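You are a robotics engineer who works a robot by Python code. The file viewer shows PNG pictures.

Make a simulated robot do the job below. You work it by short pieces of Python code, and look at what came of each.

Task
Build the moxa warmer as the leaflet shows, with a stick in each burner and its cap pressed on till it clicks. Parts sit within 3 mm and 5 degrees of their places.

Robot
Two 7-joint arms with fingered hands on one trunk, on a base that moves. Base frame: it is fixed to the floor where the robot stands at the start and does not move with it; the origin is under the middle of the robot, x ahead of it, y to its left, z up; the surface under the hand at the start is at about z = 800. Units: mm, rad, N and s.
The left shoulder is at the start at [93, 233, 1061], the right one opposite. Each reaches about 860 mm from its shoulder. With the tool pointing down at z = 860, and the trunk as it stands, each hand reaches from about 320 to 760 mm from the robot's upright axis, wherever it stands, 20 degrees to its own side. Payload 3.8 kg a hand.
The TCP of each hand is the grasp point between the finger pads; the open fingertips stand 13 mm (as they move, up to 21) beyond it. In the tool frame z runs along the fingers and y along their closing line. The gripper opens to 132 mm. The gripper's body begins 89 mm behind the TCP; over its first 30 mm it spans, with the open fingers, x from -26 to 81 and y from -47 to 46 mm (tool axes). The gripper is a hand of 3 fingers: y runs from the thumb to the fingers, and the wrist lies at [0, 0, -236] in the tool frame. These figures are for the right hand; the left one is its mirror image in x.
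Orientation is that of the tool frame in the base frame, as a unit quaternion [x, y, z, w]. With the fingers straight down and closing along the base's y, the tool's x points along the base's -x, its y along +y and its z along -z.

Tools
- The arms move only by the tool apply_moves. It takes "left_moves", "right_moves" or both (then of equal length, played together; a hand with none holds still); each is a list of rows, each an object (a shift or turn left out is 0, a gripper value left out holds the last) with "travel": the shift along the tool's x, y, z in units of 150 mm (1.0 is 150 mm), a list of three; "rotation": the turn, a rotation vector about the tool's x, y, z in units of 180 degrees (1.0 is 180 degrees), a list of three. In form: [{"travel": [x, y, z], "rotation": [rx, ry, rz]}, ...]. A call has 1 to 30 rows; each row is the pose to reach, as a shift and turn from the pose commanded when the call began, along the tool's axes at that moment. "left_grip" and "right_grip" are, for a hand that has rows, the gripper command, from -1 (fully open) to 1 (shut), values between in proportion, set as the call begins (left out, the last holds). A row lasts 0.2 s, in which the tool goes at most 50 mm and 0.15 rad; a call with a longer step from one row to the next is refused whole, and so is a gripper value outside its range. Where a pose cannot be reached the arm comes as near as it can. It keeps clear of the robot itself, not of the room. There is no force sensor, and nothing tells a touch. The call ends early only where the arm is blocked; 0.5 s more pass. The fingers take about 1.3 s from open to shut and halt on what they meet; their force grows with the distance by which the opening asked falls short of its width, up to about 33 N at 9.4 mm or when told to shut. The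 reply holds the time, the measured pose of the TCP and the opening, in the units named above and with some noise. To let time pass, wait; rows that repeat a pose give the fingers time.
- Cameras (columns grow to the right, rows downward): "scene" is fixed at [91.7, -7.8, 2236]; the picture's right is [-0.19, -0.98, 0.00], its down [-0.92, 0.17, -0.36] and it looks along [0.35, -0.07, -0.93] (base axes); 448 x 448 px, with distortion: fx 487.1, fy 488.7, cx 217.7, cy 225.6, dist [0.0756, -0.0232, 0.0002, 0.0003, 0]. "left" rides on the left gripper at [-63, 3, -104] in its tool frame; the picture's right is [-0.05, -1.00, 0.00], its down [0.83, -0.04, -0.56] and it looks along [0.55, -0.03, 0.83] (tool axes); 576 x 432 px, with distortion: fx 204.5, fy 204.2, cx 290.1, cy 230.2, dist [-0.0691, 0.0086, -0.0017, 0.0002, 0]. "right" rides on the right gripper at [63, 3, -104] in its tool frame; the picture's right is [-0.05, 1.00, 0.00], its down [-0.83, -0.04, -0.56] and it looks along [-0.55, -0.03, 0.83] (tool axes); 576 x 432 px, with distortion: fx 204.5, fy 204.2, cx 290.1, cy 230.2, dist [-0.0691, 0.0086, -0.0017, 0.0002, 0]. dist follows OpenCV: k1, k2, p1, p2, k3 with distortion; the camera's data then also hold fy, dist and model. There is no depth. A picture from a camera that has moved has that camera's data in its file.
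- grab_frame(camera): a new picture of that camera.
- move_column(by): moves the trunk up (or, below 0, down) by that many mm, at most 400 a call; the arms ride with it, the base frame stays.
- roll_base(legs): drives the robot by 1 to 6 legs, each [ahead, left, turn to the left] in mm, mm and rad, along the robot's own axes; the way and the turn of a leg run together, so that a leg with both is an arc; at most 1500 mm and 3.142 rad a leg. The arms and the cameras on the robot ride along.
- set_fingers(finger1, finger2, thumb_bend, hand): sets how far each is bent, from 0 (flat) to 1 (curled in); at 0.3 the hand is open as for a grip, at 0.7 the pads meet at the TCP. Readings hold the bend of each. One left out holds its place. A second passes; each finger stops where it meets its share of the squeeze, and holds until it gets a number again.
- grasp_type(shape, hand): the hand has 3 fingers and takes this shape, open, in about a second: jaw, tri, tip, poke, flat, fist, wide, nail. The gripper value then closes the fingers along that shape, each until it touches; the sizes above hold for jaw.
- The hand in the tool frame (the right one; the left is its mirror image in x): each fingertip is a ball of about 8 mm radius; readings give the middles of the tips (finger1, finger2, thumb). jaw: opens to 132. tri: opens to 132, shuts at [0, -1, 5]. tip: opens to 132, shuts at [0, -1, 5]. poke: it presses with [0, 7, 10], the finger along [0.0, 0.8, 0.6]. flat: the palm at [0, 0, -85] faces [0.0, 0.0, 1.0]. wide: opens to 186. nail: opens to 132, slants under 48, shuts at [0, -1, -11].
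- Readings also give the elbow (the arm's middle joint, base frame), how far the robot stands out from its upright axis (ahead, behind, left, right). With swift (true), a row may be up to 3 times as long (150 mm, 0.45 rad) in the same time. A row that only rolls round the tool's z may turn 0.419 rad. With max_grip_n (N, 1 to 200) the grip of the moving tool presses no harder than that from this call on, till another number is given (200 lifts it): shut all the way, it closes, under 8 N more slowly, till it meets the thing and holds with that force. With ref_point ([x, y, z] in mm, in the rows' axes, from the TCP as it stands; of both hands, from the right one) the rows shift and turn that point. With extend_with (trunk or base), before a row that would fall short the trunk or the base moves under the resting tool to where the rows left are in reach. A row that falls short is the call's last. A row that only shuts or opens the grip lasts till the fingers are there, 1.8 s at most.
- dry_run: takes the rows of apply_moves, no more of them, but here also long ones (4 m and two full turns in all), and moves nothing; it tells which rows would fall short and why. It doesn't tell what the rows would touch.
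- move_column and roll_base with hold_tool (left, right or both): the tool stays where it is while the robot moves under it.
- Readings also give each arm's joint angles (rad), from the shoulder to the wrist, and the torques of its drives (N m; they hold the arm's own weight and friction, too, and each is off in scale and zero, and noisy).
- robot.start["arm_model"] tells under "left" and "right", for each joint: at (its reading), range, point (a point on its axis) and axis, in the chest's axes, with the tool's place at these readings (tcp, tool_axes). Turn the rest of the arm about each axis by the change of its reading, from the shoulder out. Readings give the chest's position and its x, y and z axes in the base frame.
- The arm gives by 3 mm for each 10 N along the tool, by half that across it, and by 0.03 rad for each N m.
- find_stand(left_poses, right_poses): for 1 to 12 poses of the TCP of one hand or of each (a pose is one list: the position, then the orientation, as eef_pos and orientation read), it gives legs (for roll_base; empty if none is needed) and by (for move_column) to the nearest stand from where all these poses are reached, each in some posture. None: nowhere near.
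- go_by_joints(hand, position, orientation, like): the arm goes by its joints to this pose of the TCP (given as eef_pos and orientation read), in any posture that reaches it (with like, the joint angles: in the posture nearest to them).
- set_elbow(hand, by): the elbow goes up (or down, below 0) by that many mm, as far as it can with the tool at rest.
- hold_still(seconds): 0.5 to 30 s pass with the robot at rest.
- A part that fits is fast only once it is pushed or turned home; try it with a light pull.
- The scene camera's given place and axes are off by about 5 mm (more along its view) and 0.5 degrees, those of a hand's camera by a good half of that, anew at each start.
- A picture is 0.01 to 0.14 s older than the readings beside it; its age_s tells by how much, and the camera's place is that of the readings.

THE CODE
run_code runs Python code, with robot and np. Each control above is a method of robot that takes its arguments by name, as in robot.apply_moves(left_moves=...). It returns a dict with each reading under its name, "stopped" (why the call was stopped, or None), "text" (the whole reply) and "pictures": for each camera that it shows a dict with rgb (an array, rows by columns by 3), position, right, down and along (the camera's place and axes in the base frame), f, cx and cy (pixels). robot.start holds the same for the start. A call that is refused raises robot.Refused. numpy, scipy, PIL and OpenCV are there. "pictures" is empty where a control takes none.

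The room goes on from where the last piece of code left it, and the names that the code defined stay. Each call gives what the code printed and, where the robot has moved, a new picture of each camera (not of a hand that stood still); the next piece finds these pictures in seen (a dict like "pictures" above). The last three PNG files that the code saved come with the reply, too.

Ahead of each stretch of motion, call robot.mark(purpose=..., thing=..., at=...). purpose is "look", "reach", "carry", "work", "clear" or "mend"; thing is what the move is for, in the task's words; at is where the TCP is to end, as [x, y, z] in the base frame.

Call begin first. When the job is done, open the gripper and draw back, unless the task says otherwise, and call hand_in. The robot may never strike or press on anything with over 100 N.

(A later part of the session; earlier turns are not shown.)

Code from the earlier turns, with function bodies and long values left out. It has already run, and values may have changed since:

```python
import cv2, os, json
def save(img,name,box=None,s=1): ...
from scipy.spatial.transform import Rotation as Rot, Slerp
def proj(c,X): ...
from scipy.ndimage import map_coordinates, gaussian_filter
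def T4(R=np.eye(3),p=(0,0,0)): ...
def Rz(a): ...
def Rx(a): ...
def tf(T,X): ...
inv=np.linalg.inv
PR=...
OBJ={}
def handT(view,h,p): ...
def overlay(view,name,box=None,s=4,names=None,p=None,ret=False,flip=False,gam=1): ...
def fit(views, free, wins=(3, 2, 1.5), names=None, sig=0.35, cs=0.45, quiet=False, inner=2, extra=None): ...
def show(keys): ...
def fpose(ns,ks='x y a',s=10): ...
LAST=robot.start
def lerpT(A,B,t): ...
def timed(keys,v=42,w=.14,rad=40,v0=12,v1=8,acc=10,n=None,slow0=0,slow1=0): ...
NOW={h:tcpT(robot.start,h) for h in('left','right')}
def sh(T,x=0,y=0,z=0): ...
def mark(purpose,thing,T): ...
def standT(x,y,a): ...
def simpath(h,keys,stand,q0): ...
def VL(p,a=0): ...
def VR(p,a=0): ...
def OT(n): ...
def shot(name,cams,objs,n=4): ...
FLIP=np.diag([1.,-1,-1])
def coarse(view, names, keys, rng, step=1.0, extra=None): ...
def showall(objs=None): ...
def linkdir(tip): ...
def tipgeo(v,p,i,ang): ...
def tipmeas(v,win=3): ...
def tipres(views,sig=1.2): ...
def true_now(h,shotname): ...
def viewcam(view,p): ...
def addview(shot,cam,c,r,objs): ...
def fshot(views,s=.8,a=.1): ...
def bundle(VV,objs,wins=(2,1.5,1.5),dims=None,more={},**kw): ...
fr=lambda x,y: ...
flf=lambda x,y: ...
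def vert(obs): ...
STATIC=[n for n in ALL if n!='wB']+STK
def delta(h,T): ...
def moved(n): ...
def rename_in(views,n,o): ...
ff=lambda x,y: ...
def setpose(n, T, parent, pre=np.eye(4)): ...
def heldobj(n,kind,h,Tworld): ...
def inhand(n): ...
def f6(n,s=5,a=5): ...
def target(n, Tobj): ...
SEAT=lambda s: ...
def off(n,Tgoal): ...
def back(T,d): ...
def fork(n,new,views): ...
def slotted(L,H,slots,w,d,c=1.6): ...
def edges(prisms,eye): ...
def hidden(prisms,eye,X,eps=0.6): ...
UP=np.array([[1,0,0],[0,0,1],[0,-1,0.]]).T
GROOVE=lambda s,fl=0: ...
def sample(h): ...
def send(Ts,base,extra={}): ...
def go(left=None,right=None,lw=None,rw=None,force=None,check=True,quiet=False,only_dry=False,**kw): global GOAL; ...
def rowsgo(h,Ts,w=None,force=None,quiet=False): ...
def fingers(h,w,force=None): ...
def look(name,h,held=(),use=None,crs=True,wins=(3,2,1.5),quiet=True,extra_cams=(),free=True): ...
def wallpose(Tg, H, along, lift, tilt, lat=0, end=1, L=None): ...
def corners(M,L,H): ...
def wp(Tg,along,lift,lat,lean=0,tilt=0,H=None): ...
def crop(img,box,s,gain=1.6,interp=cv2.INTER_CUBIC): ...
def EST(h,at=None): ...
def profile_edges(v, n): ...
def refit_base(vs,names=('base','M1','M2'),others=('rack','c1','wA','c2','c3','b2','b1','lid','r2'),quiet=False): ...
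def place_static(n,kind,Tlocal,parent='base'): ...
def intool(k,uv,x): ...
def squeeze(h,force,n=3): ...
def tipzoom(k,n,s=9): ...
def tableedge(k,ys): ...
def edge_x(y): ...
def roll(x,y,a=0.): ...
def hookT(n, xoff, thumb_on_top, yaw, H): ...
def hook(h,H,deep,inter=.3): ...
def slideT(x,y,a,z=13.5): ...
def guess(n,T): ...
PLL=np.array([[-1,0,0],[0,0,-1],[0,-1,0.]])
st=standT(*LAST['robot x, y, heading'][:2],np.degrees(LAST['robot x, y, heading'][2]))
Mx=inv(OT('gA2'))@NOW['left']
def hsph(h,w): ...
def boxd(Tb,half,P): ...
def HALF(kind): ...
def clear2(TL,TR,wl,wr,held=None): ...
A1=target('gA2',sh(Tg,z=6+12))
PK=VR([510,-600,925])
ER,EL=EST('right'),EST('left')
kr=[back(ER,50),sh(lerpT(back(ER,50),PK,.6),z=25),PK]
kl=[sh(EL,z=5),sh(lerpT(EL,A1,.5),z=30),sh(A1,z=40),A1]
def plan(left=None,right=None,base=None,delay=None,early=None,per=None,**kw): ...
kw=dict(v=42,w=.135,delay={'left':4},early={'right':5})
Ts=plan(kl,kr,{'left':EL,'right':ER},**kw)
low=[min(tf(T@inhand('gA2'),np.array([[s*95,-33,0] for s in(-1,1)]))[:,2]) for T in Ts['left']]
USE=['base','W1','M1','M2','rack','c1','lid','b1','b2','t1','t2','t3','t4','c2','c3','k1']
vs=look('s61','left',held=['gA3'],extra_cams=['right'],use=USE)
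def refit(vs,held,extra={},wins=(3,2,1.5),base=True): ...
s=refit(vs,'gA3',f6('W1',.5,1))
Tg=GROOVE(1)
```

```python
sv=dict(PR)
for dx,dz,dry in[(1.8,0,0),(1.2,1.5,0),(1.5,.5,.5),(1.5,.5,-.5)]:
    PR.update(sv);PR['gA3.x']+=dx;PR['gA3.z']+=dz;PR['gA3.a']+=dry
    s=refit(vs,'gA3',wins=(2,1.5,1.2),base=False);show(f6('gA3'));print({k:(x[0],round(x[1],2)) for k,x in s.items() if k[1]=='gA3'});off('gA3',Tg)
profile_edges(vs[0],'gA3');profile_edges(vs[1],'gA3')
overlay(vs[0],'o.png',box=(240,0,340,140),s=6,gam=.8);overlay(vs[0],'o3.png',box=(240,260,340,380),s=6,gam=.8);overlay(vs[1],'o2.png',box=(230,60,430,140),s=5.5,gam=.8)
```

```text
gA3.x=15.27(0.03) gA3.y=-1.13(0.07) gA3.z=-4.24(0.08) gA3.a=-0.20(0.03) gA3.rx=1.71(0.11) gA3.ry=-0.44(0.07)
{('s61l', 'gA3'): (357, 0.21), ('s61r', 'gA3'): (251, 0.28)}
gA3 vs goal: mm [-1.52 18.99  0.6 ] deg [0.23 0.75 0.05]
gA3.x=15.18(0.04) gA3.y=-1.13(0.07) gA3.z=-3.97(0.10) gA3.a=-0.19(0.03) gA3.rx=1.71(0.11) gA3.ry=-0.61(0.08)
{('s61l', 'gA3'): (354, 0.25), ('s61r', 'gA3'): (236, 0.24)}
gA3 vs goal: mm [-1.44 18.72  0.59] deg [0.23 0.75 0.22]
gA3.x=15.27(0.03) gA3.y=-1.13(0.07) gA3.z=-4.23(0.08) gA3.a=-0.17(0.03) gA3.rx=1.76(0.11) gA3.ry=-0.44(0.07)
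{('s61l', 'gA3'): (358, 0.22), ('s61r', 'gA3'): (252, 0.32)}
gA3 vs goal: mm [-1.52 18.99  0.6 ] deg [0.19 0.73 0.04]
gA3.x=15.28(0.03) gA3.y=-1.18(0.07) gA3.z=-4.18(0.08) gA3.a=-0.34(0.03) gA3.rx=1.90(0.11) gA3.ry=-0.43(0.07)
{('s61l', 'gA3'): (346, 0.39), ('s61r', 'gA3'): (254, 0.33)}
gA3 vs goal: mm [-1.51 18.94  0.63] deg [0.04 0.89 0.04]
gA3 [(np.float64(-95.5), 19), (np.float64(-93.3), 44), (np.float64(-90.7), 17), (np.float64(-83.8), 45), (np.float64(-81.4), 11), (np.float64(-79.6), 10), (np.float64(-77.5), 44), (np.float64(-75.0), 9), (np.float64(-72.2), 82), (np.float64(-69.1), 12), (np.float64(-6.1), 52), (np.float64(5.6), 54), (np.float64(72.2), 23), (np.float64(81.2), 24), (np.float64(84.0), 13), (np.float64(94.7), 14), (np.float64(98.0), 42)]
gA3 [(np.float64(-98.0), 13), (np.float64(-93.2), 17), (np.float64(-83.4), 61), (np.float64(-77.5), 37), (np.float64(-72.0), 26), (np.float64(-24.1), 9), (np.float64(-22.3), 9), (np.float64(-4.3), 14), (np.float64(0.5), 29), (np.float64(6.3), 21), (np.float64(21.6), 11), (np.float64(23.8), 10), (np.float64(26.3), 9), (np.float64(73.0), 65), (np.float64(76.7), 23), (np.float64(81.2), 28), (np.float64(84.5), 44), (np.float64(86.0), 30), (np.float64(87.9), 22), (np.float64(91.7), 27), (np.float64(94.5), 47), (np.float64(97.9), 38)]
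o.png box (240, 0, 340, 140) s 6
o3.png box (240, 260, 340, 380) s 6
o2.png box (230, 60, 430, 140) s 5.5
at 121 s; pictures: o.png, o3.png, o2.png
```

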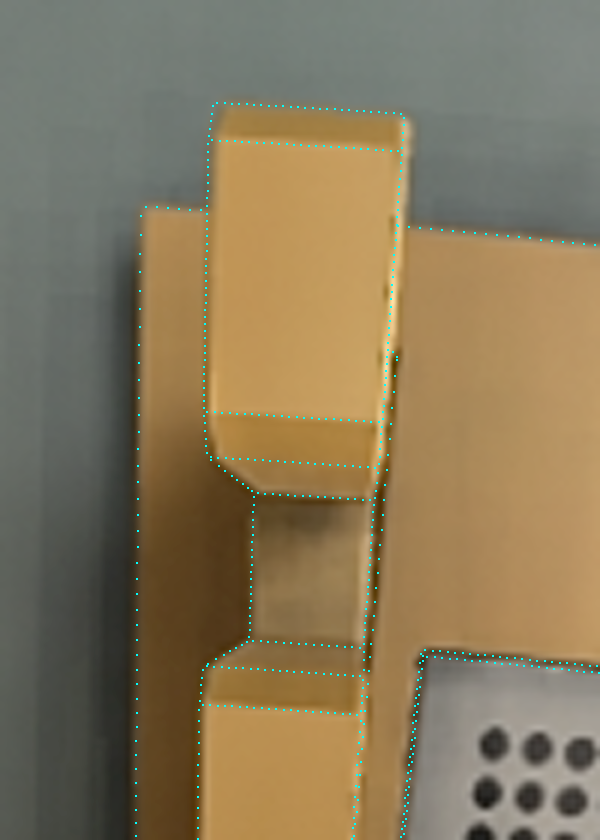

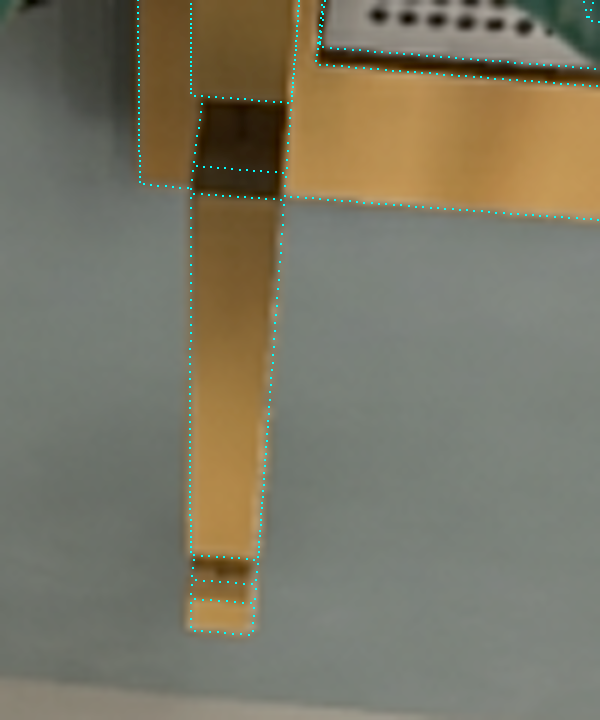

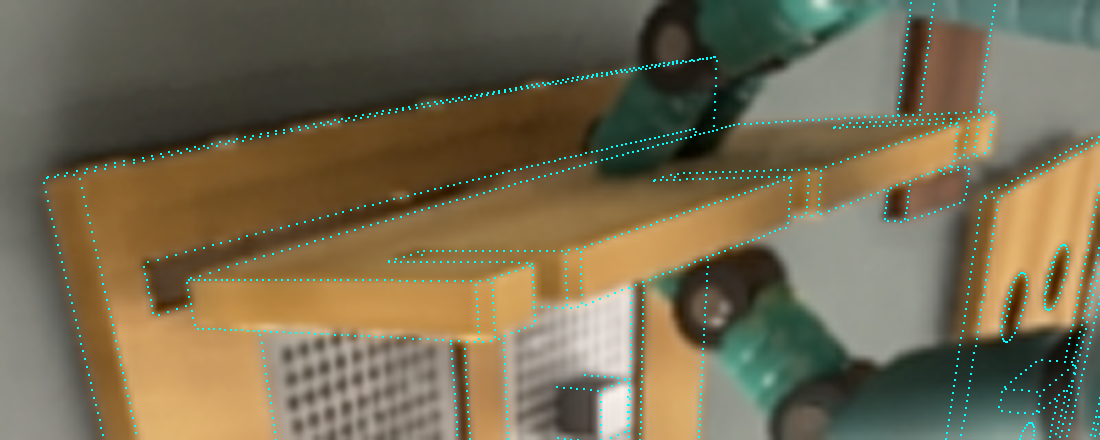

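```python
PR.update(sv);PR['gA3.x']+=1.4;PR['gA3.z']-=.1
s=refit(vs,'gA3',wins=(2,1.5,1.2));show({**f6('gA3'),**fpose(['base'])})
for h in NOW: sample(h)
Tg=GROOVE(1);H=PR['lH'];L=PR['lL']
W=wallpose(Tg,H,1.8,8,1.5,0,end=-1)
r=go(left=[target('gA3',W)],v=8,v0=5,v1=3)
def both(name,held,wins=(2.5,1.5,1.2),base=True,extra={},hs=('left','right'),s=1.5,a=2):
    vs=shot(name,list(hs),STATIC+([held] if held else []),n=4)
    # start the shot offsets from the expected hand poses
    for v in vs:
        g=v['cam'];ks=[name+g+'.%d'%i for i in range(6)]
        import io,contextlib
        with contextlib.redirect_stdout(io.StringIO()): coarse(v,[n for n in USE if n in STATIC],ks[:3],2.8,.7)
        fit([v],{k:(0,1.5 if k[-1] in'012' else .15) for k in ks},wins=(2.5,1.5),names=[n for n in USE if n in STATIC],quiet=True)
    fr={**fshot(vs,1.5,.15),**extra}
    if held: fr.update(f6(held,s,a))
    if base: fr.update(fpose(['base'],s=.5))
    st_=fit(vs,fr,wins=wins,quiet=True)
    for x in vs:
        g=x['cam'];NOW[g]=handT(x,g,PR);E=EST(g);print(g,'vs aim',NOW[g][:3,3]-E[:3,3],np.degrees(Rot.from_matrix(NOW[g][:3,:3]@E[:3,:3].T).as_rotvec()))
    show({**(f6(held) if held else {}),**fpose(['base']),**extra});print({k[0][-1]+k[1]:round(x[1],2) for k,x in st_.items() if k[1] in(held,'base','W1','W2')})
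    return vs
fork('gA3','gA4',[])
vs=both('s62','gA4',s=.4,a=.5)
for h in NOW: sample(h)
Tg=GROOVE(1);M=off('gA4',Tg);corners(M,L,H)
overlay(vs[1],'o2.png',box=(240,85,310,130),s=12,gam=.8)
save(cv2.resize(vs[1]['c']['rgb'][85:130,240:310],None,fx=12,fy=12,interpolation=cv2.INTER_CUBIC),'o3.png')
```

```text
gA3.x=15.26(0.03) gA3.y=-1.15(0.07) gA3.z=-4.25(0.08) gA3.a=-0.20(0.03) gA3.rx=1.73(0.11) gA3.ry=-0.45(0.07) base.x=502.43(0.11) base.y=-428.76(0.14) base.a=96.61(0.04)
rows 2
t=121.8 left pos [ 445.3 -417.1  847.2] w 5.5 tips [[-11.9, 8.0, 4.3], [12.2, 8.1, 5.3], [0.1, -11.1, 3.0]] q [2.429, 0.028, -1.616, 0.965, -1.117, 1.412, 1.494] | err mm [0.84 2.04 1.02] deg [-0.02 -0.43 -0.44]
left vs aim [ 0.36 -0.11  0.28] [ 0.04 -0.22 -0.31]
right vs aim [-0.1  -0.24 -0.01] [0.09 0.01 0.03]
gA4.x=15.26(0.03) gA4.y=-1.21(0.07) gA4.z=-4.27(0.08) gA4.a=-0.20(0.03) gA4.rx=1.86(0.11) gA4.ry=-0.48(0.07) base.x=502.42(0.11) base.y=-428.74(0.14) base.a=96.60(0.04)
{'lbase': 0.21, 'lW1': 0.1, 'lgA4': 0.19, 'rbase': 0.2, 'rW1': 0.22, 'rgA4': 0.24}
gA4 vs goal: mm [ 0.72 10.77  0.31] deg [-0.36 -0.29  1.55]
bottom corners (along, height, lateral): [ 1.58 13.36  1.  ] [1.65 8.21 0.04]
o2.png box (240, 85, 310, 130) s 12
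at 122 s; pictures: scene, left, o2.png, o3.png
```

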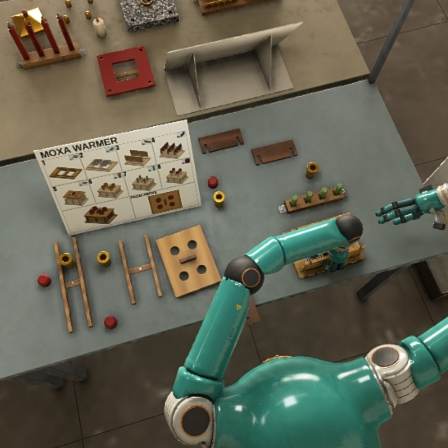

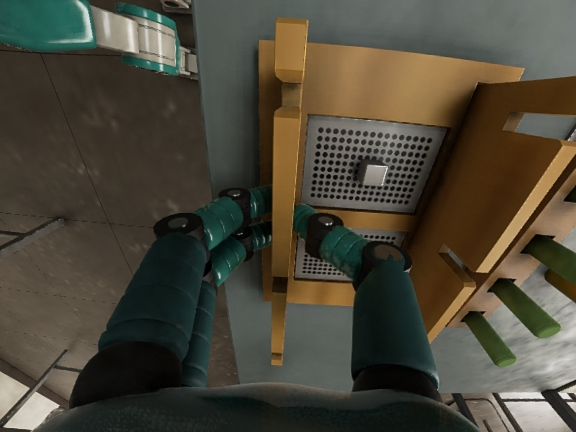

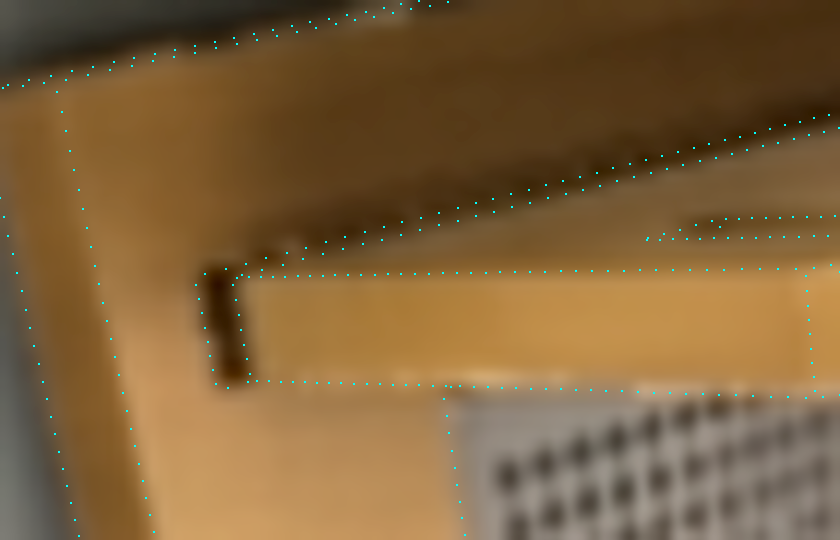

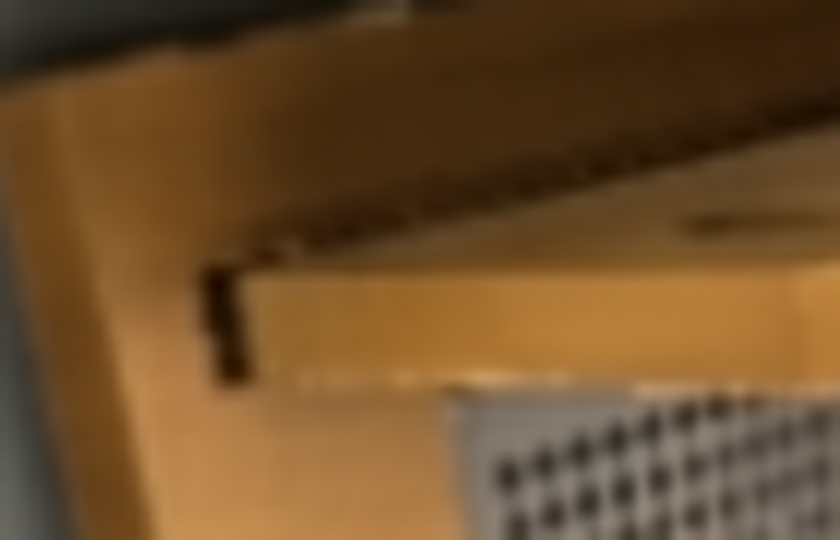

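```python
W=wallpose(Tg,H,1.6,3.0,1.5,0,end=-1)
r=go(left=[target('gA4',W)],v=3,v0=3,v1=2)
fork('gA4','gA5',[])
vs=both('s63','gA5',s=.6,a=.7)
Tg=GROOVE(1);M=off('gA5',Tg);corners(M,L,H)
overlay(vs[1],'o2.png',box=(240,70,380,130),s=7.5,gam=.8)
save(cv2.resize(vs[1]['c']['rgb'][70:130,240:380],None,fx=7.5,fy=7.5,interpolation=cv2.INTER_CUBIC),'o3.png')
```

```text
rows 2
t=122.7 left pos [ 446.7 -417.9  842.6] w 5.5 tips [[-11.9, 8.0, 4.3], [12.2, 8.1, 5.3], [0.1, -11.1, 3.0]] q [2.421, 0.023, -1.618, 0.955, -1.114, 1.414, 1.496] | err mm [2.29 1.43 1.44] deg [0.16 0.1  0.05]
left vs aim [0.48 0.07 1.08] [0.18 0.18 0.22]
right vs aim [ 0.01 -0.17  0.22] [0.08 0.   0.04]
gA5.x=15.27(0.03) gA5.y=-1.10(0.07) gA5.z=-4.26(0.08) gA5.a=-0.09(0.03) gA5.rx=1.70(0.12) gA5.ry=-0.36(0.07) base.x=502.54(0.12) base.y=-428.81(0.14) base.a=96.61(0.05)
{'lbase': 0.22, 'lW1': 0.12, 'lgA5': 0.21, 'rbase': 0.22, 'rW1': 0.21, 'rgA5': 0.23}
gA5 vs goal: mm [0.79 6.51 0.34] deg [0.31 0.1  1.57]
bottom corners (along, height, lateral): [1.66 9.13 0.  ] [1.73 3.91 0.32]
o2.png box (240, 70, 380, 130) s 7.5
at 123 s; pictures: scene, left, o2.png, o3.png
```

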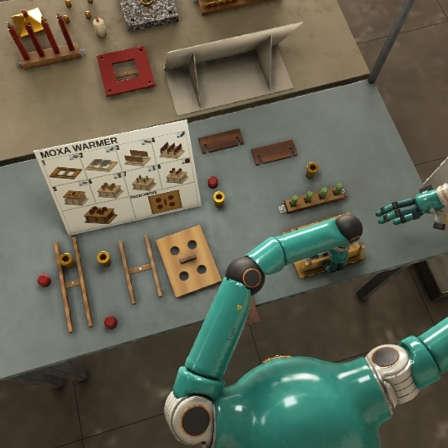

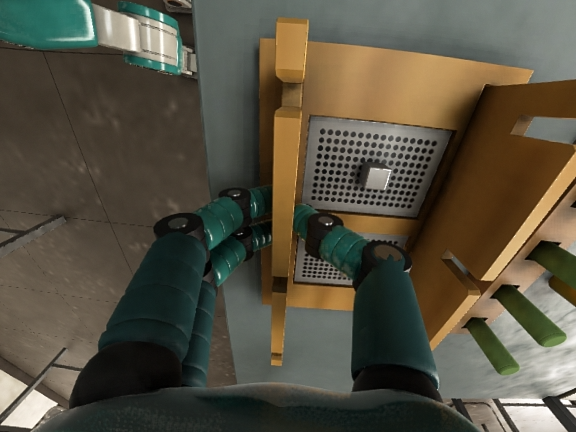

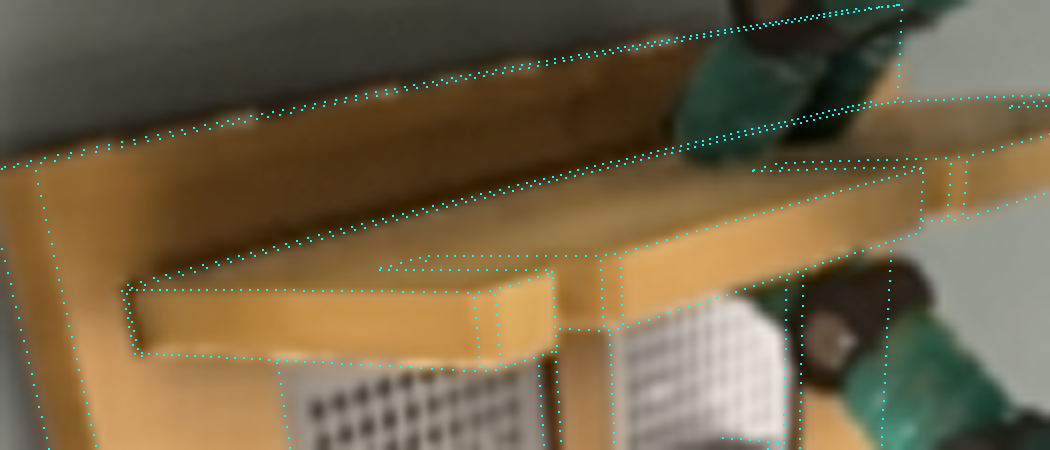

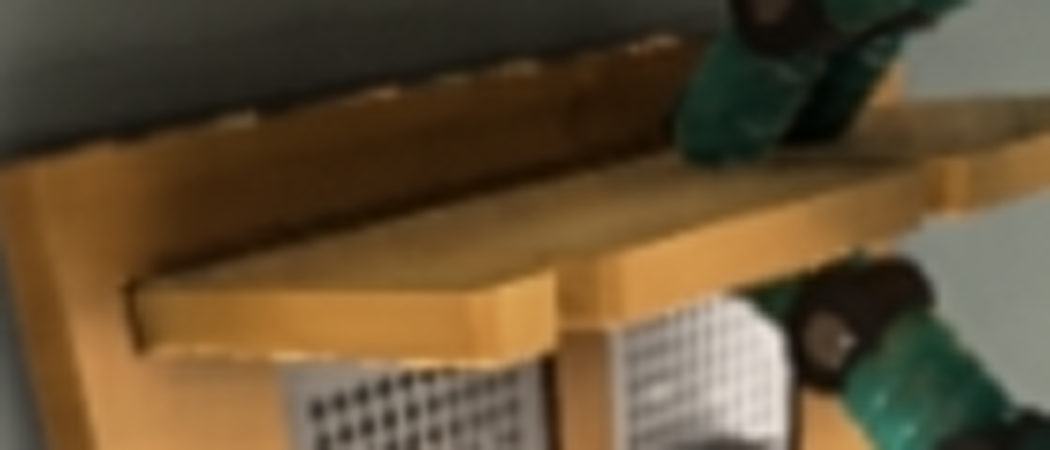

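```python
sample('left')
Ws=[wallpose(Tg,H,0.2,3.2,1.5,0.1,end=-1),wallpose(Tg,H,-1.2,3.2,1.3,0.1,end=-1),wallpose(Tg,H,-1.2,3.0,.6,0.1,end=-1),wallpose(Tg,H,-1.0,2.4,0,0.1,end=-1),wallpose(Tg,H,-.3,.3,0,0.1,end=-1)]
r=rowsgo('left',[target('gA5',W) for W in Ws])
fork('gA5','gA6',[])
vs=both('s64','gA6',s=.6,a=.7)
Tg=GROOVE(1);M=off('gA6',Tg);corners(M,L,H)
overlay(vs[1],'o2.png',box=(240,70,420,130),s=6,gam=.8)
```

```text
t=124.0 left pos [ 445.1 -419.8  835.7] w 5.5 tips [[-11.9, 8.0, 4.3], [12.2, 8.1, 5.3], [0.1, -11.1, 3.0]] q [2.409, 0.037, -1.62, 0.988, -1.127, 1.374, 1.51] | err mm [0.26 0.67 0.09] deg [-0.02  0.07 -0.03]
left vs aim [ 0.21 -0.78  0.28] [0.07 0.25 0.02]
right vs aim [ 0.22 -0.06 -0.01] [0.11 0.01 0.03]
gA6.x=15.26(0.03) gA6.y=-1.16(0.07) gA6.z=-4.23(0.08) gA6.a=-0.28(0.03) gA6.rx=1.75(0.12) gA6.ry=-0.45(0.07) base.x=502.59(0.13) base.y=-429.41(0.14) base.a=96.82(0.05)
{'lbase': 0.21, 'lW1': 0.14, 'lgA6': 0.2, 'rbase': 0.16, 'rW1': 0.2, 'rgA6': 0.24}
gA6 vs goal: mm [-0.29  0.5   0.32] deg [ 0.2 -0.   0.2]
bottom corners (along, height, lateral): [-0.18  0.82  0.21] [-0.18  0.17  0.2 ]
o2.png box (240, 70, 420, 130) s 6
at 124 s; pictures: scene, left, o2.png
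```

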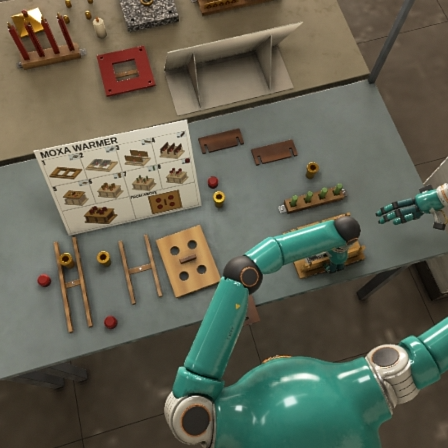

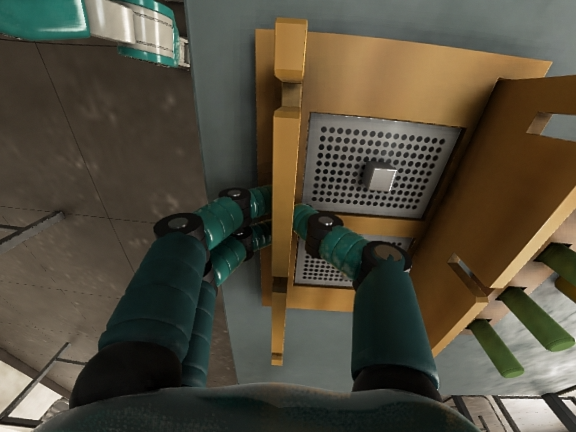

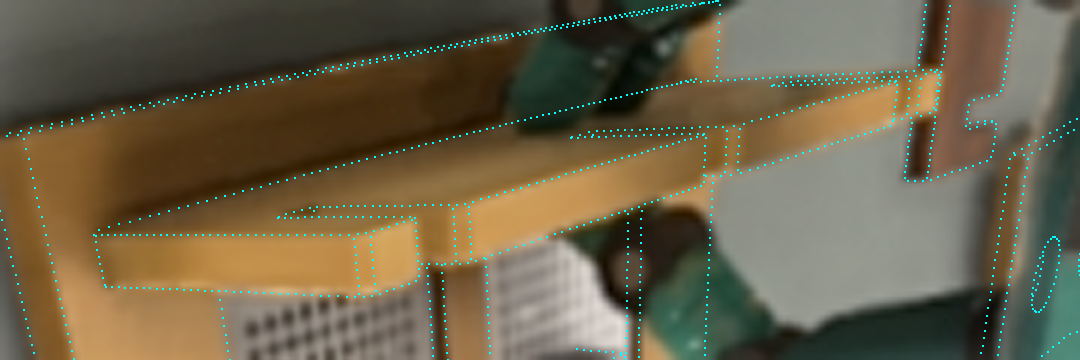

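```python
sample('left')
mark('work','second long wall',target('gA6',Tg))
r=rowsgo('left',[target('gA6',wallpose(Tg,H,-.1,-1.8,0,0.2,end=-1))])
fork('gA6','gA7',[])
vs=both('s65','gA7',s=.6,a=.7)
Tg=GROOVE(1);M=off('gA7',Tg);corners(M,L,H)
```

```text
t=124.4 left pos [ 445.1 -419.5  835.1] w 5.5 tips [[-11.9, 8.0, 4.3], [12.2, 8.1, 5.3], [0.1, -11.1, 3.0]] q [2.407, 0.047, -1.621, 1.012, -1.134, 1.354, 1.52] | err mm [0.18 1.59 1.58] deg [-0.63 -0.25 -0.13]
left vs aim [-0.09 -0.34  1.61] [-0.43 -0.18  0.02]
right vs aim [0.11 0.04 0.21] [ 0.09 -0.01  0.02]
gA7.x=15.29(0.03) gA7.y=-1.20(0.07) gA7.z=-4.32(0.08) gA7.a=-0.26(0.03) gA7.rx=1.60(0.12) gA7.ry=-0.84(0.07) base.x=502.54(0.13) base.y=-429.48(0.14) base.a=96.84(0.05)
{'lbase': 0.2, 'lW1': 0.11, 'lgA7': 0.18, 'rbase': 0.16, 'rW1': 0.19, 'rgA7': 0.22}
gA7 vs goal: mm [-0.34  0.03  0.17] deg [ 0.03 -0.03 -0.06]
bottom corners (along, height, lateral): [-0.37 -0.07  0.2 ] [-0.37  0.13  0.11]
at 124 s; pictures: scene
```

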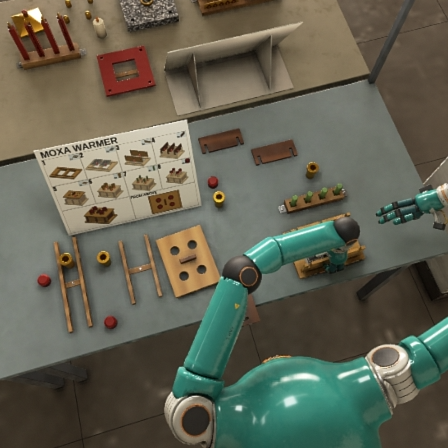

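```python
Tw=OT('gA7')
mark('clear','second long wall',sh(NOW['left'],z=62))
r=rowsgo('left',[target('gA7',wallpose(Tg,H,-.3,-.3,0,0.2,end=-1))]*3,w=32)
place_static('W2','long',inv(OT('base'))@Tg@T4(p=(-.3,0,.1)))
USE.append('W2')
vs=both('s66',None,extra=f6('W2',.5,1))
Gc=OT('c1')@T4(FLIP,(44.5,0,4.8))@T4(Rx(-.3));print(Gc.round(2))
E=EST('left')
kl=[sh(E,z=75),sh(lerpT(E,Gc,.5),z=95),sh(Gc,z=70),sh(Gc,z=22)]
simpath('left',[E]+kl+[Gc],st,LAST['left_joint angles'])
go(left=kl,only_dry=True)
```

```text
t=125.5 left pos [ 443.2 -420.8  834.8] w 31.2 tips [[-12.0, 23.3, 4.4], [12.6, 21.6, 5.0], [-0.2, -24.7, 4.0]] q [2.409, 0.049, -1.621, 1.018, -1.134, 1.354, 1.525] | err mm [-1.66  0.58 -0.02] deg [-0.26 -0.05 -0.17]
left vs aim [-1.06 -0.05  0.09] [-0.05  0.05 -0.01]
right vs aim [ 0.1  -0.2   0.18] [ 0.08 -0.01  0.04]
base.x=502.57(0.14) base.y=-429.62(0.14) base.a=96.89(0.05) W2.x=-0.28(0.06) W2.y=55.09(0.08) W2.z=38.73(0.09) W2.a=-0.01(0.03) W2.rx=-0.04(0.12) W2.ry=0.01(0.07)
{'lbase': 0.21, 'lW1': 0.14, 'lW2': 0.21, 'rbase': 0.17, 'rW1': 0.2, 'rW2': 0.29}
[[  -1.     -0.1    -0.    340.26]
 [  -0.1     1.      0.01 -155.9 ]
 [   0.      0.01   -1.    809.77]
 [   0.      0.      0.      1.  ]]
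left [ 445. -421.  910.] err 0.0 marg 0.46 [ 2.5   0.07 -1.54  0.96 -1.08  1.48  1.5 ] elbow [ 369. -130. 1156.]
left [ 393. -289.  917.] err 0.0 marg 0.48 [ 2.43  0.52 -1.44  1.74 -1.19  1.45  1.03] elbow [ 410.    9. 1179.]
left [ 340. -156.  880.] err 0.0 marg 0.21 [ 2.27  0.88 -1.39  2.3  -1.32  1.42  0.42] elbow [ 406.  132. 1154.]
left [ 340. -156.  832.] err 0.0 marg 0.20 [ 2.19  0.84 -1.47  2.32 -1.46  1.37  0.45] elbow [ 415.  127. 1125.]
left [ 340. -156.  810.] err 0.0 marg 0.20 [ 2.15  0.82 -1.51  2.32 -1.53  1.35  0.47] elbow [ 418.  124. 1110.]
16 every row is in reach
left fingertips at the last pose, as now bent (base frame): [[351.0, -131.0, 827.0], [327.0, -133.0, 827.0], [344.0, -180.0, 828.0]]
at 126 s; pictures: scene, left
```

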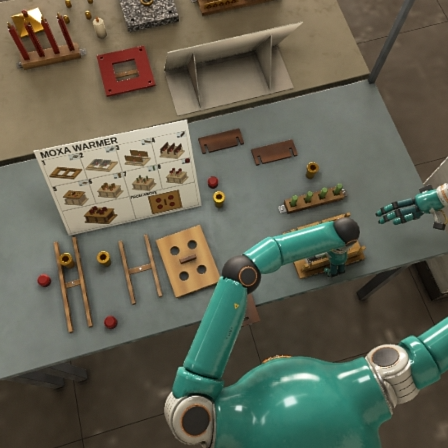

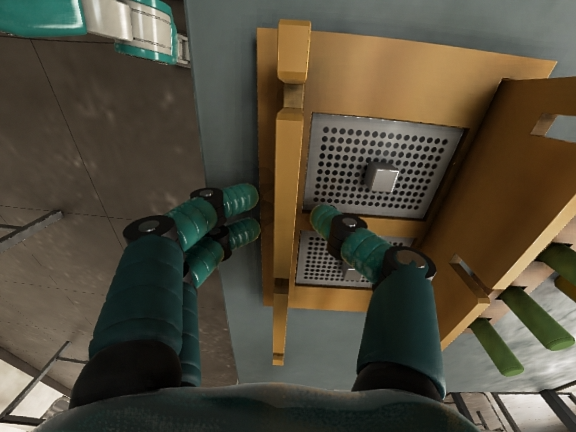

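```python
mark('reach','first cross wall',Gc)
r=go(left=kl,lw=73,rad=28)
v=look('s67','left',use=['c1','base','W1','W2','lid','k2','r2','r1'])
fit([v],fpose(['c1'],s=2),wins=(3,2,1.5),names=['c1'],quiet=True);show(fpose(['c1']))
overlay(v,'o.png',box=(20,0,560,420),s=2,gam=.8)
```

```text
rows 17
t=129.6 left pos [ 340.  -154.6  831.5] w 71.8 tips [[-12.9, 43.3, 4.9], [12.6, 44.1, 4.9], [-0.1, -45.2, 3.7]] q [2.25, 0.857, -1.513, 2.316, -1.438, 1.335, 0.442] | err mm [-0.26  1.3  -0.27] deg [ 0.06 -0.24 -0.19]
left true [ 340.67 -154.51  832.15] vs reading [0.67 0.09 0.65] vs aim [0.42 1.39 0.39] [-0.06 -0.23 -0.19] fit c1:0.24
c1.x=384.54(0.05) c1.y=-151.58(0.04) c1.a=-174.44(0.06)
o.png box (20, 0, 560, 420) s 2
at 130 s; pictures: scene, left, o.png
```

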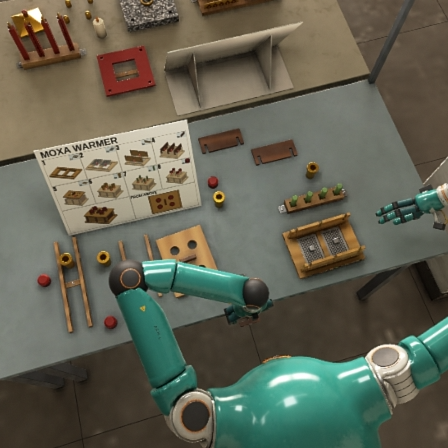

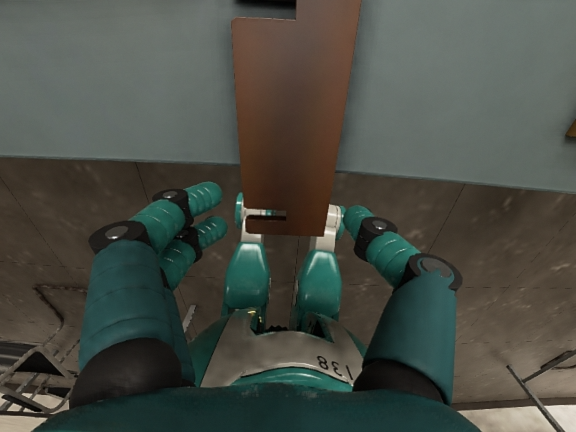

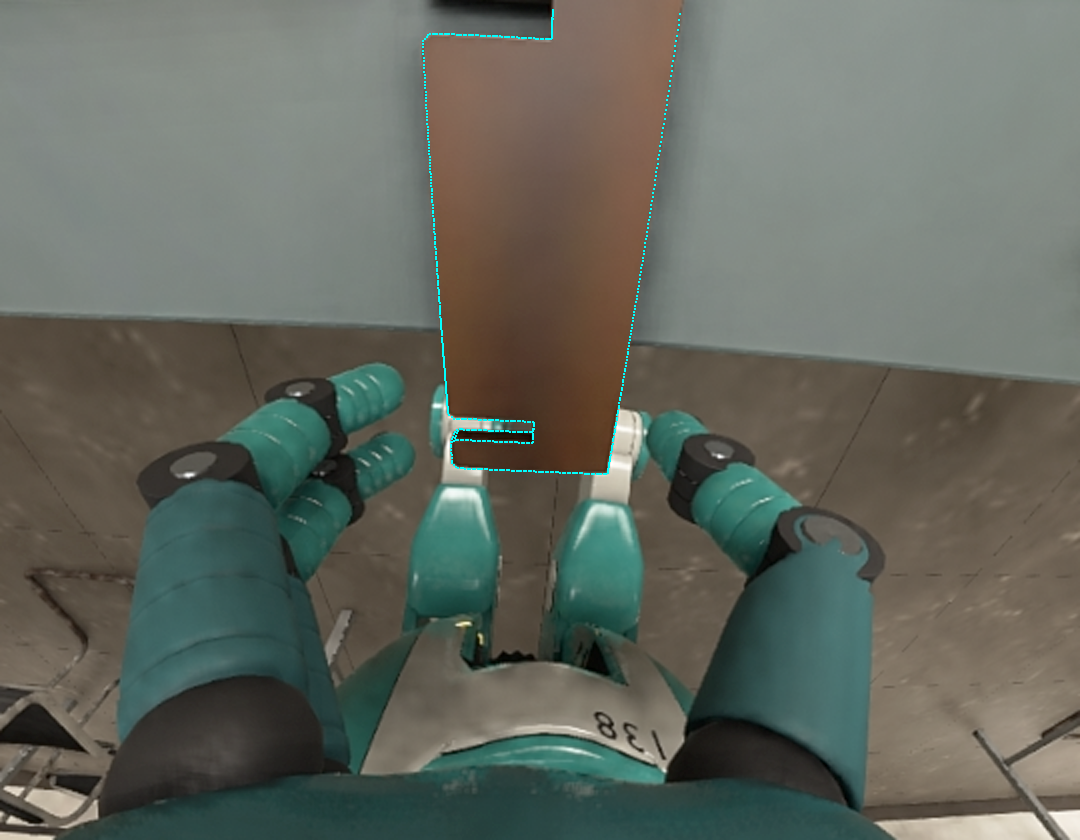

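```python
def edge_in_plate(v,n,us):
    c=viewcam(v,PR);g=v['c']['rgb'].astype(float).sum(2);out=[]
    for y in us:
        P=tf(OT(n),np.array([[x,y,-4] for x in np.arange(-45,45,.2)]));u=proj(c,P)
        pr=cv2.remap(g.astype(np.float32),u[None,:,0].astype(np.float32),u[None,:,1].astype(np.float32),cv2.INTER_LINEAR)[0]
        gr=np.gradient(gaussian_filter(pr,3));i=np.abs(gr).argmax();out.append((y,round(-45+.2*i,1),round(P[i,0]-edge_x(P[i,1]),1)))
    print('edge (Y_p, X_p, vs model):',out)
edge_in_plate(v,'c1',[-70,-55,-42,42,55,70])
Gc=OT('c1')@T4(FLIP,(44.3,0,4.8))@T4(Rx(-.3))
r=go(left=[Gc],v=14,v1=4)
v=look('s68','left',use=['c1','base','W1','W2','lid','k2','r2','r1'])
Mx=inv(OT('c1'))@NOW['left'];print('left in plate',Mx[:3,3],np.degrees(Rot.from_matrix(Mx[:3,:3]@FLIP.T).as_rotvec()))
overlay(v,'o.png',box=(170,120,420,290),s=4,gam=.8)
```

```text
edge (Y_p, X_p, vs model): [(-70, np.float64(39.2), np.float64(-17.7)), (-55, np.float64(21.2), np.float64(0.6)), (-42, np.float64(21.2), np.float64(0.8)), (42, np.float64(22.4), np.float64(1.1)), (55, np.float64(22.8), np.float64(0.9)), (70, np.float64(23.2), np.float64(0.8))]
rows 2
t=130.5 left pos [ 341.9 -157.9  809.2] w 71.8 tips [[-12.9, 43.3, 4.9], [12.6, 44.1, 4.9], [-0.1, -45.2, 3.7]] q [2.21, 0.827, -1.546, 2.309, -1.506, 1.318, 0.461] | err mm [ 1.45 -2.02 -0.57] deg [ 0.06 -0.24 -0.17]
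left true [ 340.41 -157.47  809.58] vs reading [-1.49  0.43  0.38] vs aim [-0.04 -1.61 -0.2 ] [ 0.06 -0.11 -0.08] fit c1:0.15
left in plate [44.49  1.58  4.61] [-0.34  0.12 -0.08]
o.png box (170, 120, 420, 290) s 4
at 130 s; pictures: scene, left, o.png
```

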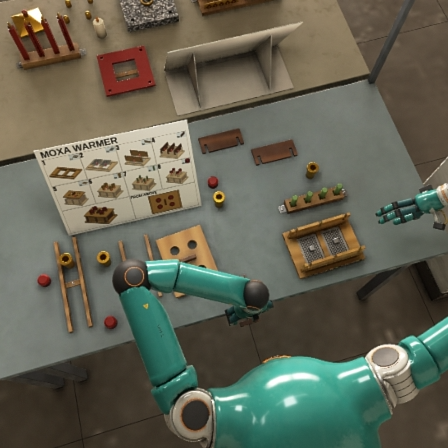

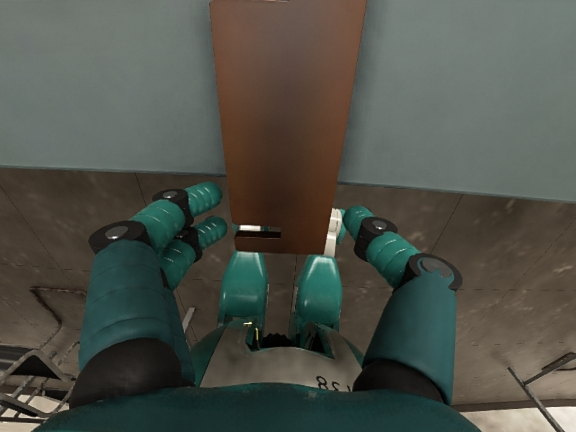

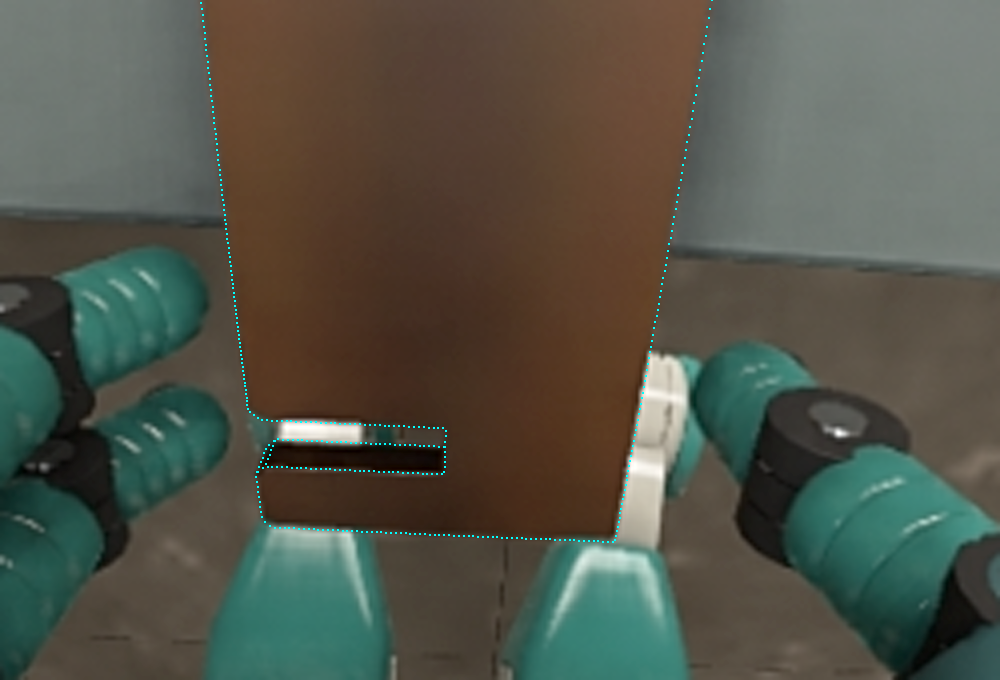

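```python
r=squeeze('left',20,3)
Tw=OT('c1');STATIC.remove('c1');USE.remove('c1');heldobj('gC','cross','left',Tw)
v=shot('s69',['left'],['gC'],n=3)[0]
coarse(v,['gC'],['gC.x','gC.y','gC.a'],[3,4,6],[.5,.5,.5])
fit([v],f6('gC',2,3),wins=(3,2,1.5),names=['gC'],quiet=True);show(f6('gC'))
Mx=inv(inhand('gC'));print('left in plate',Mx[:3,3],np.degrees(Rot.from_matrix(Mx[:3,:3]@FLIP.T).as_rotvec()))
overlay(v,'o.png',box=(150,0,440,290),s=3,gam=.8)
```

```text
t=132.0 left pos [ 341.8 -157.6  809.1] w 52.7 tips [[-11.9, 36.4, 4.6], [11.8, 32.0, 5.3], [0.7, -35.0, 4.3]] q [2.21, 0.827, -1.546, 2.311, -1.506, 1.318, 0.463]
coarse {'gC.x': np.float64(0.0), 'gC.y': np.float64(-0.5), 'gC.a': np.float64(-0.5)} score 12.0 median 3.6
gC.x=-44.45(0.23) gC.y=1.13(0.06) gC.z=4.14(0.14) gC.a=-0.56(0.06) gC.rx=0.86(0.59) gC.ry=-0.15(0.21)
left in plate [44.45  0.72  4.15] [-1.2  -0.04 -0.64]
o.png box (150, 0, 440, 290) s 3
at 132 s; pictures: scene, left, o.png
```

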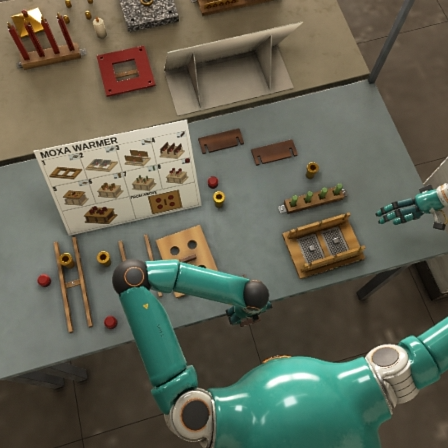

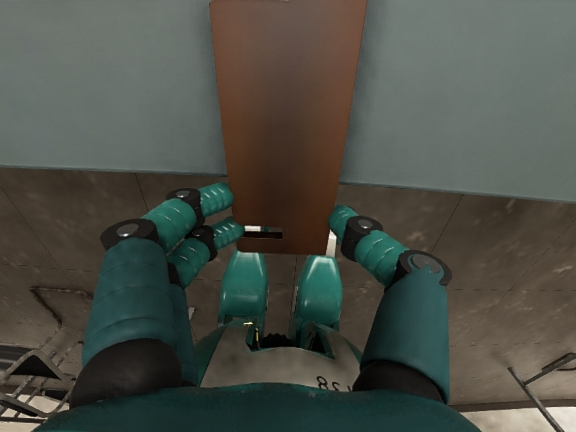

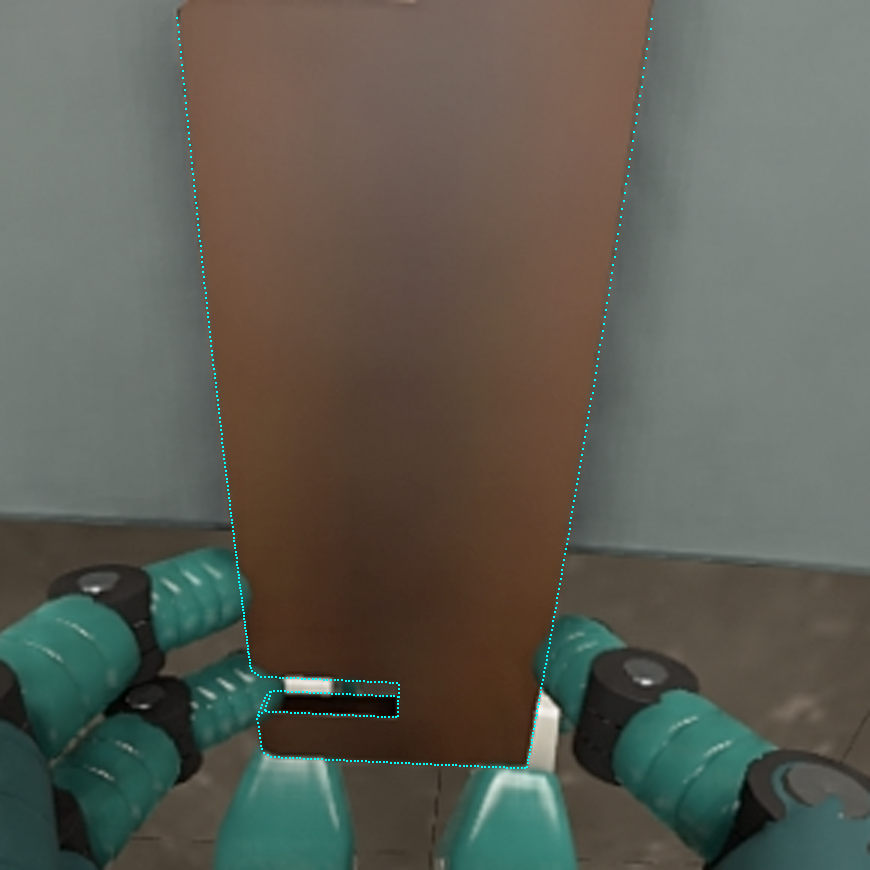

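```python
HO=VL([436,-205,945]);PLR=UP
Wh=HO@inhand('gC');GR=Wh@T4(PLR,(-3,-1.3,1.))
EL,ER=EST('left'),EST('right')
kl=[sh(EL,z=10),sh(EL,x=25,z=45),HO];kr=[sh(lerpT(ER,back(GR,60),.3),z=35),back(GR,60)]
simpath('left',[EL]+kl,st,LAST['left_joint angles']);Tg=OT('base')@T4(Rz(90)@UP,(0,0,PR['bt']+PR['cH']/2));print((Tg@T4(PLR,(-3,-1.3,1.))).round(2))
simpath('right',[ER]+kr+[GR,sh(Tg@T4(PLR,(-3,-1.3,1.)),z=80),Tg@T4(PLR,(-3,-1.3,1.))],st,LAST['right_joint angles'])
kw=dict(v=36,w=.11,per={'left':dict(v0=4,acc=6,rad=12)})
Ts=plan(kl,kr,{'left':EL,'right':ER},**kw);clear2(Ts['left'],Ts['right'],53,40,'gC')
clear2([HO]*5,[back(GR,d) for d in(60,40,20,10,0)],53,32,'gC');clear2([HO],[GR],53,6,'gC');clear2([back(HO,d) for d in(0,15,30,50)],[GR]*4,72,6)
go(left=kl,right=kr,only_dry=True,**kw)
```

```text
left [ 340. -157.  820.] err 0.0 marg 0.20 [ 2.21  0.83 -1.53  2.32 -1.49  1.32  0.46] elbow [ 416.  121. 1128.]
left [ 365. -157.  855.] err 0.0 marg 0.23 [ 2.26  0.88 -1.48  2.24 -1.38  1.37  0.34] elbow [ 408.  132. 1145.]
left [ 436. -205.  945.] err 0.0 marg 0.26 [ 1.93  1.23 -1.15  2.18 -1.24  0.85 -0.24] elbow [ 355.  249. 1093.]
[[  -0.99   -0.12    0.    505.42]
 [  -0.12    0.99    0.   -428.27]
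 [   0.      0.     -1.    840.98]
 [   0.      0.      0.      1.  ]]
right [ 502. -495.  980.] err 0.0 marg 0.33 [ 1.34  1.75 -0.65  1.64  2.49 -1.43 -1.24] elbow [ 215. -731. 1104.]
right [ 484. -247.  984.] err 0.0 marg 0.41 [ 1.69  1.26 -0.75  1.98  2.03 -1.19 -0.44] elbow [ 345. -655. 1057.]
right [ 483. -205.  941.] err 0.0 marg 0.51 [ 1.67  1.15 -0.83  2.01  1.88 -1.11 -0.36] elbow [ 365. -631. 1034.]
right [ 505. -428.  921.] err 0.0 marg 0.28 [ 1.9   1.37 -1.05  1.92  1.78 -1.73 -0.66] elbow [ 330. -664. 1104.]
right [ 505. -428.  841.] err 0.0 marg 0.33 [ 1.77  1.36 -1.13  1.97  1.65 -1.57 -0.65] elbow [ 329. -669. 1076.]
hand-hand, hand-plate: [(378, 406), (355, 385), (324, 356), (290, 322), (255, 283), (218, 241), (181, 198), (144, 156), (107, 115), (71, 78), (43, 49), (26, 32), (18, 25)]
hand-hand, hand-plate: [(18, 22), (15, 11), (14, 11), (12, 11), (11, 11)]
hand-hand, hand-plate: [(12, -1)]
hand-hand, hand-plate: [(12, 0), (13, 0), (14, 0), (16, 0)]
13 every row is in reach
left fingertips at the last pose, as now bent (base frame): [[449.0, -183.0, 916.0], [425.0, -185.0, 919.0], [437.0, -232.0, 967.0]]
right fingertips at the last pose, as now bent (base frame): [[473.0, -210.0, 1014.0], [497.0, -209.0, 1013.0], [485.0, -280.0, 947.0]]
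at 132 s; pictures: scene
```

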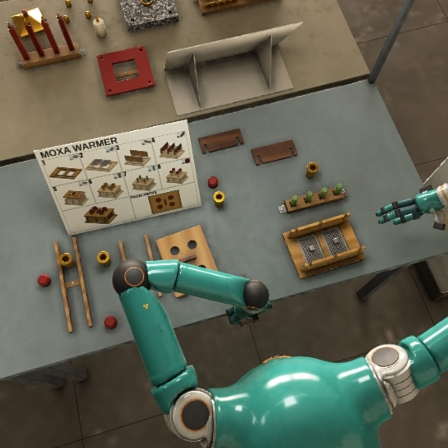

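```python
mark('carry','first cross wall',HO)
r=go(left=kl,right=kr,rw=33,**kw)
USE=[n for n in ['base','W1','W2','M1','M2','rack','lid','b1','b2','t1','t2','t3','t4','c2','c3','k1','r1','r2','k2','b3']]
fork('gC','gC1',[])
vs=both('s70','gC1',wins=(4,3,2,1.5),base=False)
for h in NOW: sample(h)
Mx=inv(OT('gC1'))@NOW['right'];print('right in plate',Mx[:3,3],np.degrees(Rot.from_matrix(Mx[:3,:3]@PLR.T).as_rotvec()))
overlay(vs[0],'o.png',box=(60,0,520,420),s=2,gam=.8);overlay(vs[1],'o2.png',box=(60,20,520,420),s=2,gam=.8)
```

```text
rows 13
t=135.4 left pos [ 439.  -204.2  943.7] w 52.6 tips [[-11.9, 36.4, 4.6], [11.8, 32.0, 5.3], [0.7, -35.0, 4.3]] q [1.967, 1.244, -1.182, 2.171, -1.211, 0.827, -0.25] | err mm [ 3.   0.8 -1.3] deg [-0.18  0.04  0.11]
t=135.4 right pos [ 482.2 -248.1  982.4] w 32.7 tips [[12.5, 24.0, 4.9], [-12.0, 24.0, 5.0], [-0.2, -25.5, 3.2]] q [1.77, 1.304, -0.845, 1.981, 2.089, -1.145, -0.48] | err mm [-1.91 -1.1  -1.9 ] deg [0.15 0.08 0.1 ]
left vs aim [ 1.64 -0.78 -2.27] [-0.21 -0.03  0.22]
right vs aim [-1.22 -1.47 -1.32] [0.29 0.19 0.23]
gC1.x=-44.48(0.14) gC1.y=1.12(0.04) gC1.z=5.33(0.11) gC1.a=-0.53(0.06) gC1.rx=0.08(0.27) gC1.ry=1.41(0.10) base.x=502.57(0.14) base.y=-429.62(0.14) base.a=96.89(0.05)
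{'lbase': 0.09, 'lW1': 0.3, 'lW2': 0.2, 'lgC1': 0.12, 'rbase': 0.32, 'rW1': 0.21, 'rW2': 0.33, 'rgC1': 0.3}
right in plate [ 0.1  59.89  2.81] [0.28 1.42 0.19]
o.png box (60, 0, 520, 420) s 2
o2.png box (60, 20, 520, 420) s 2
at 135 s; pictures: scene, right, left, o.png, o2.png
```

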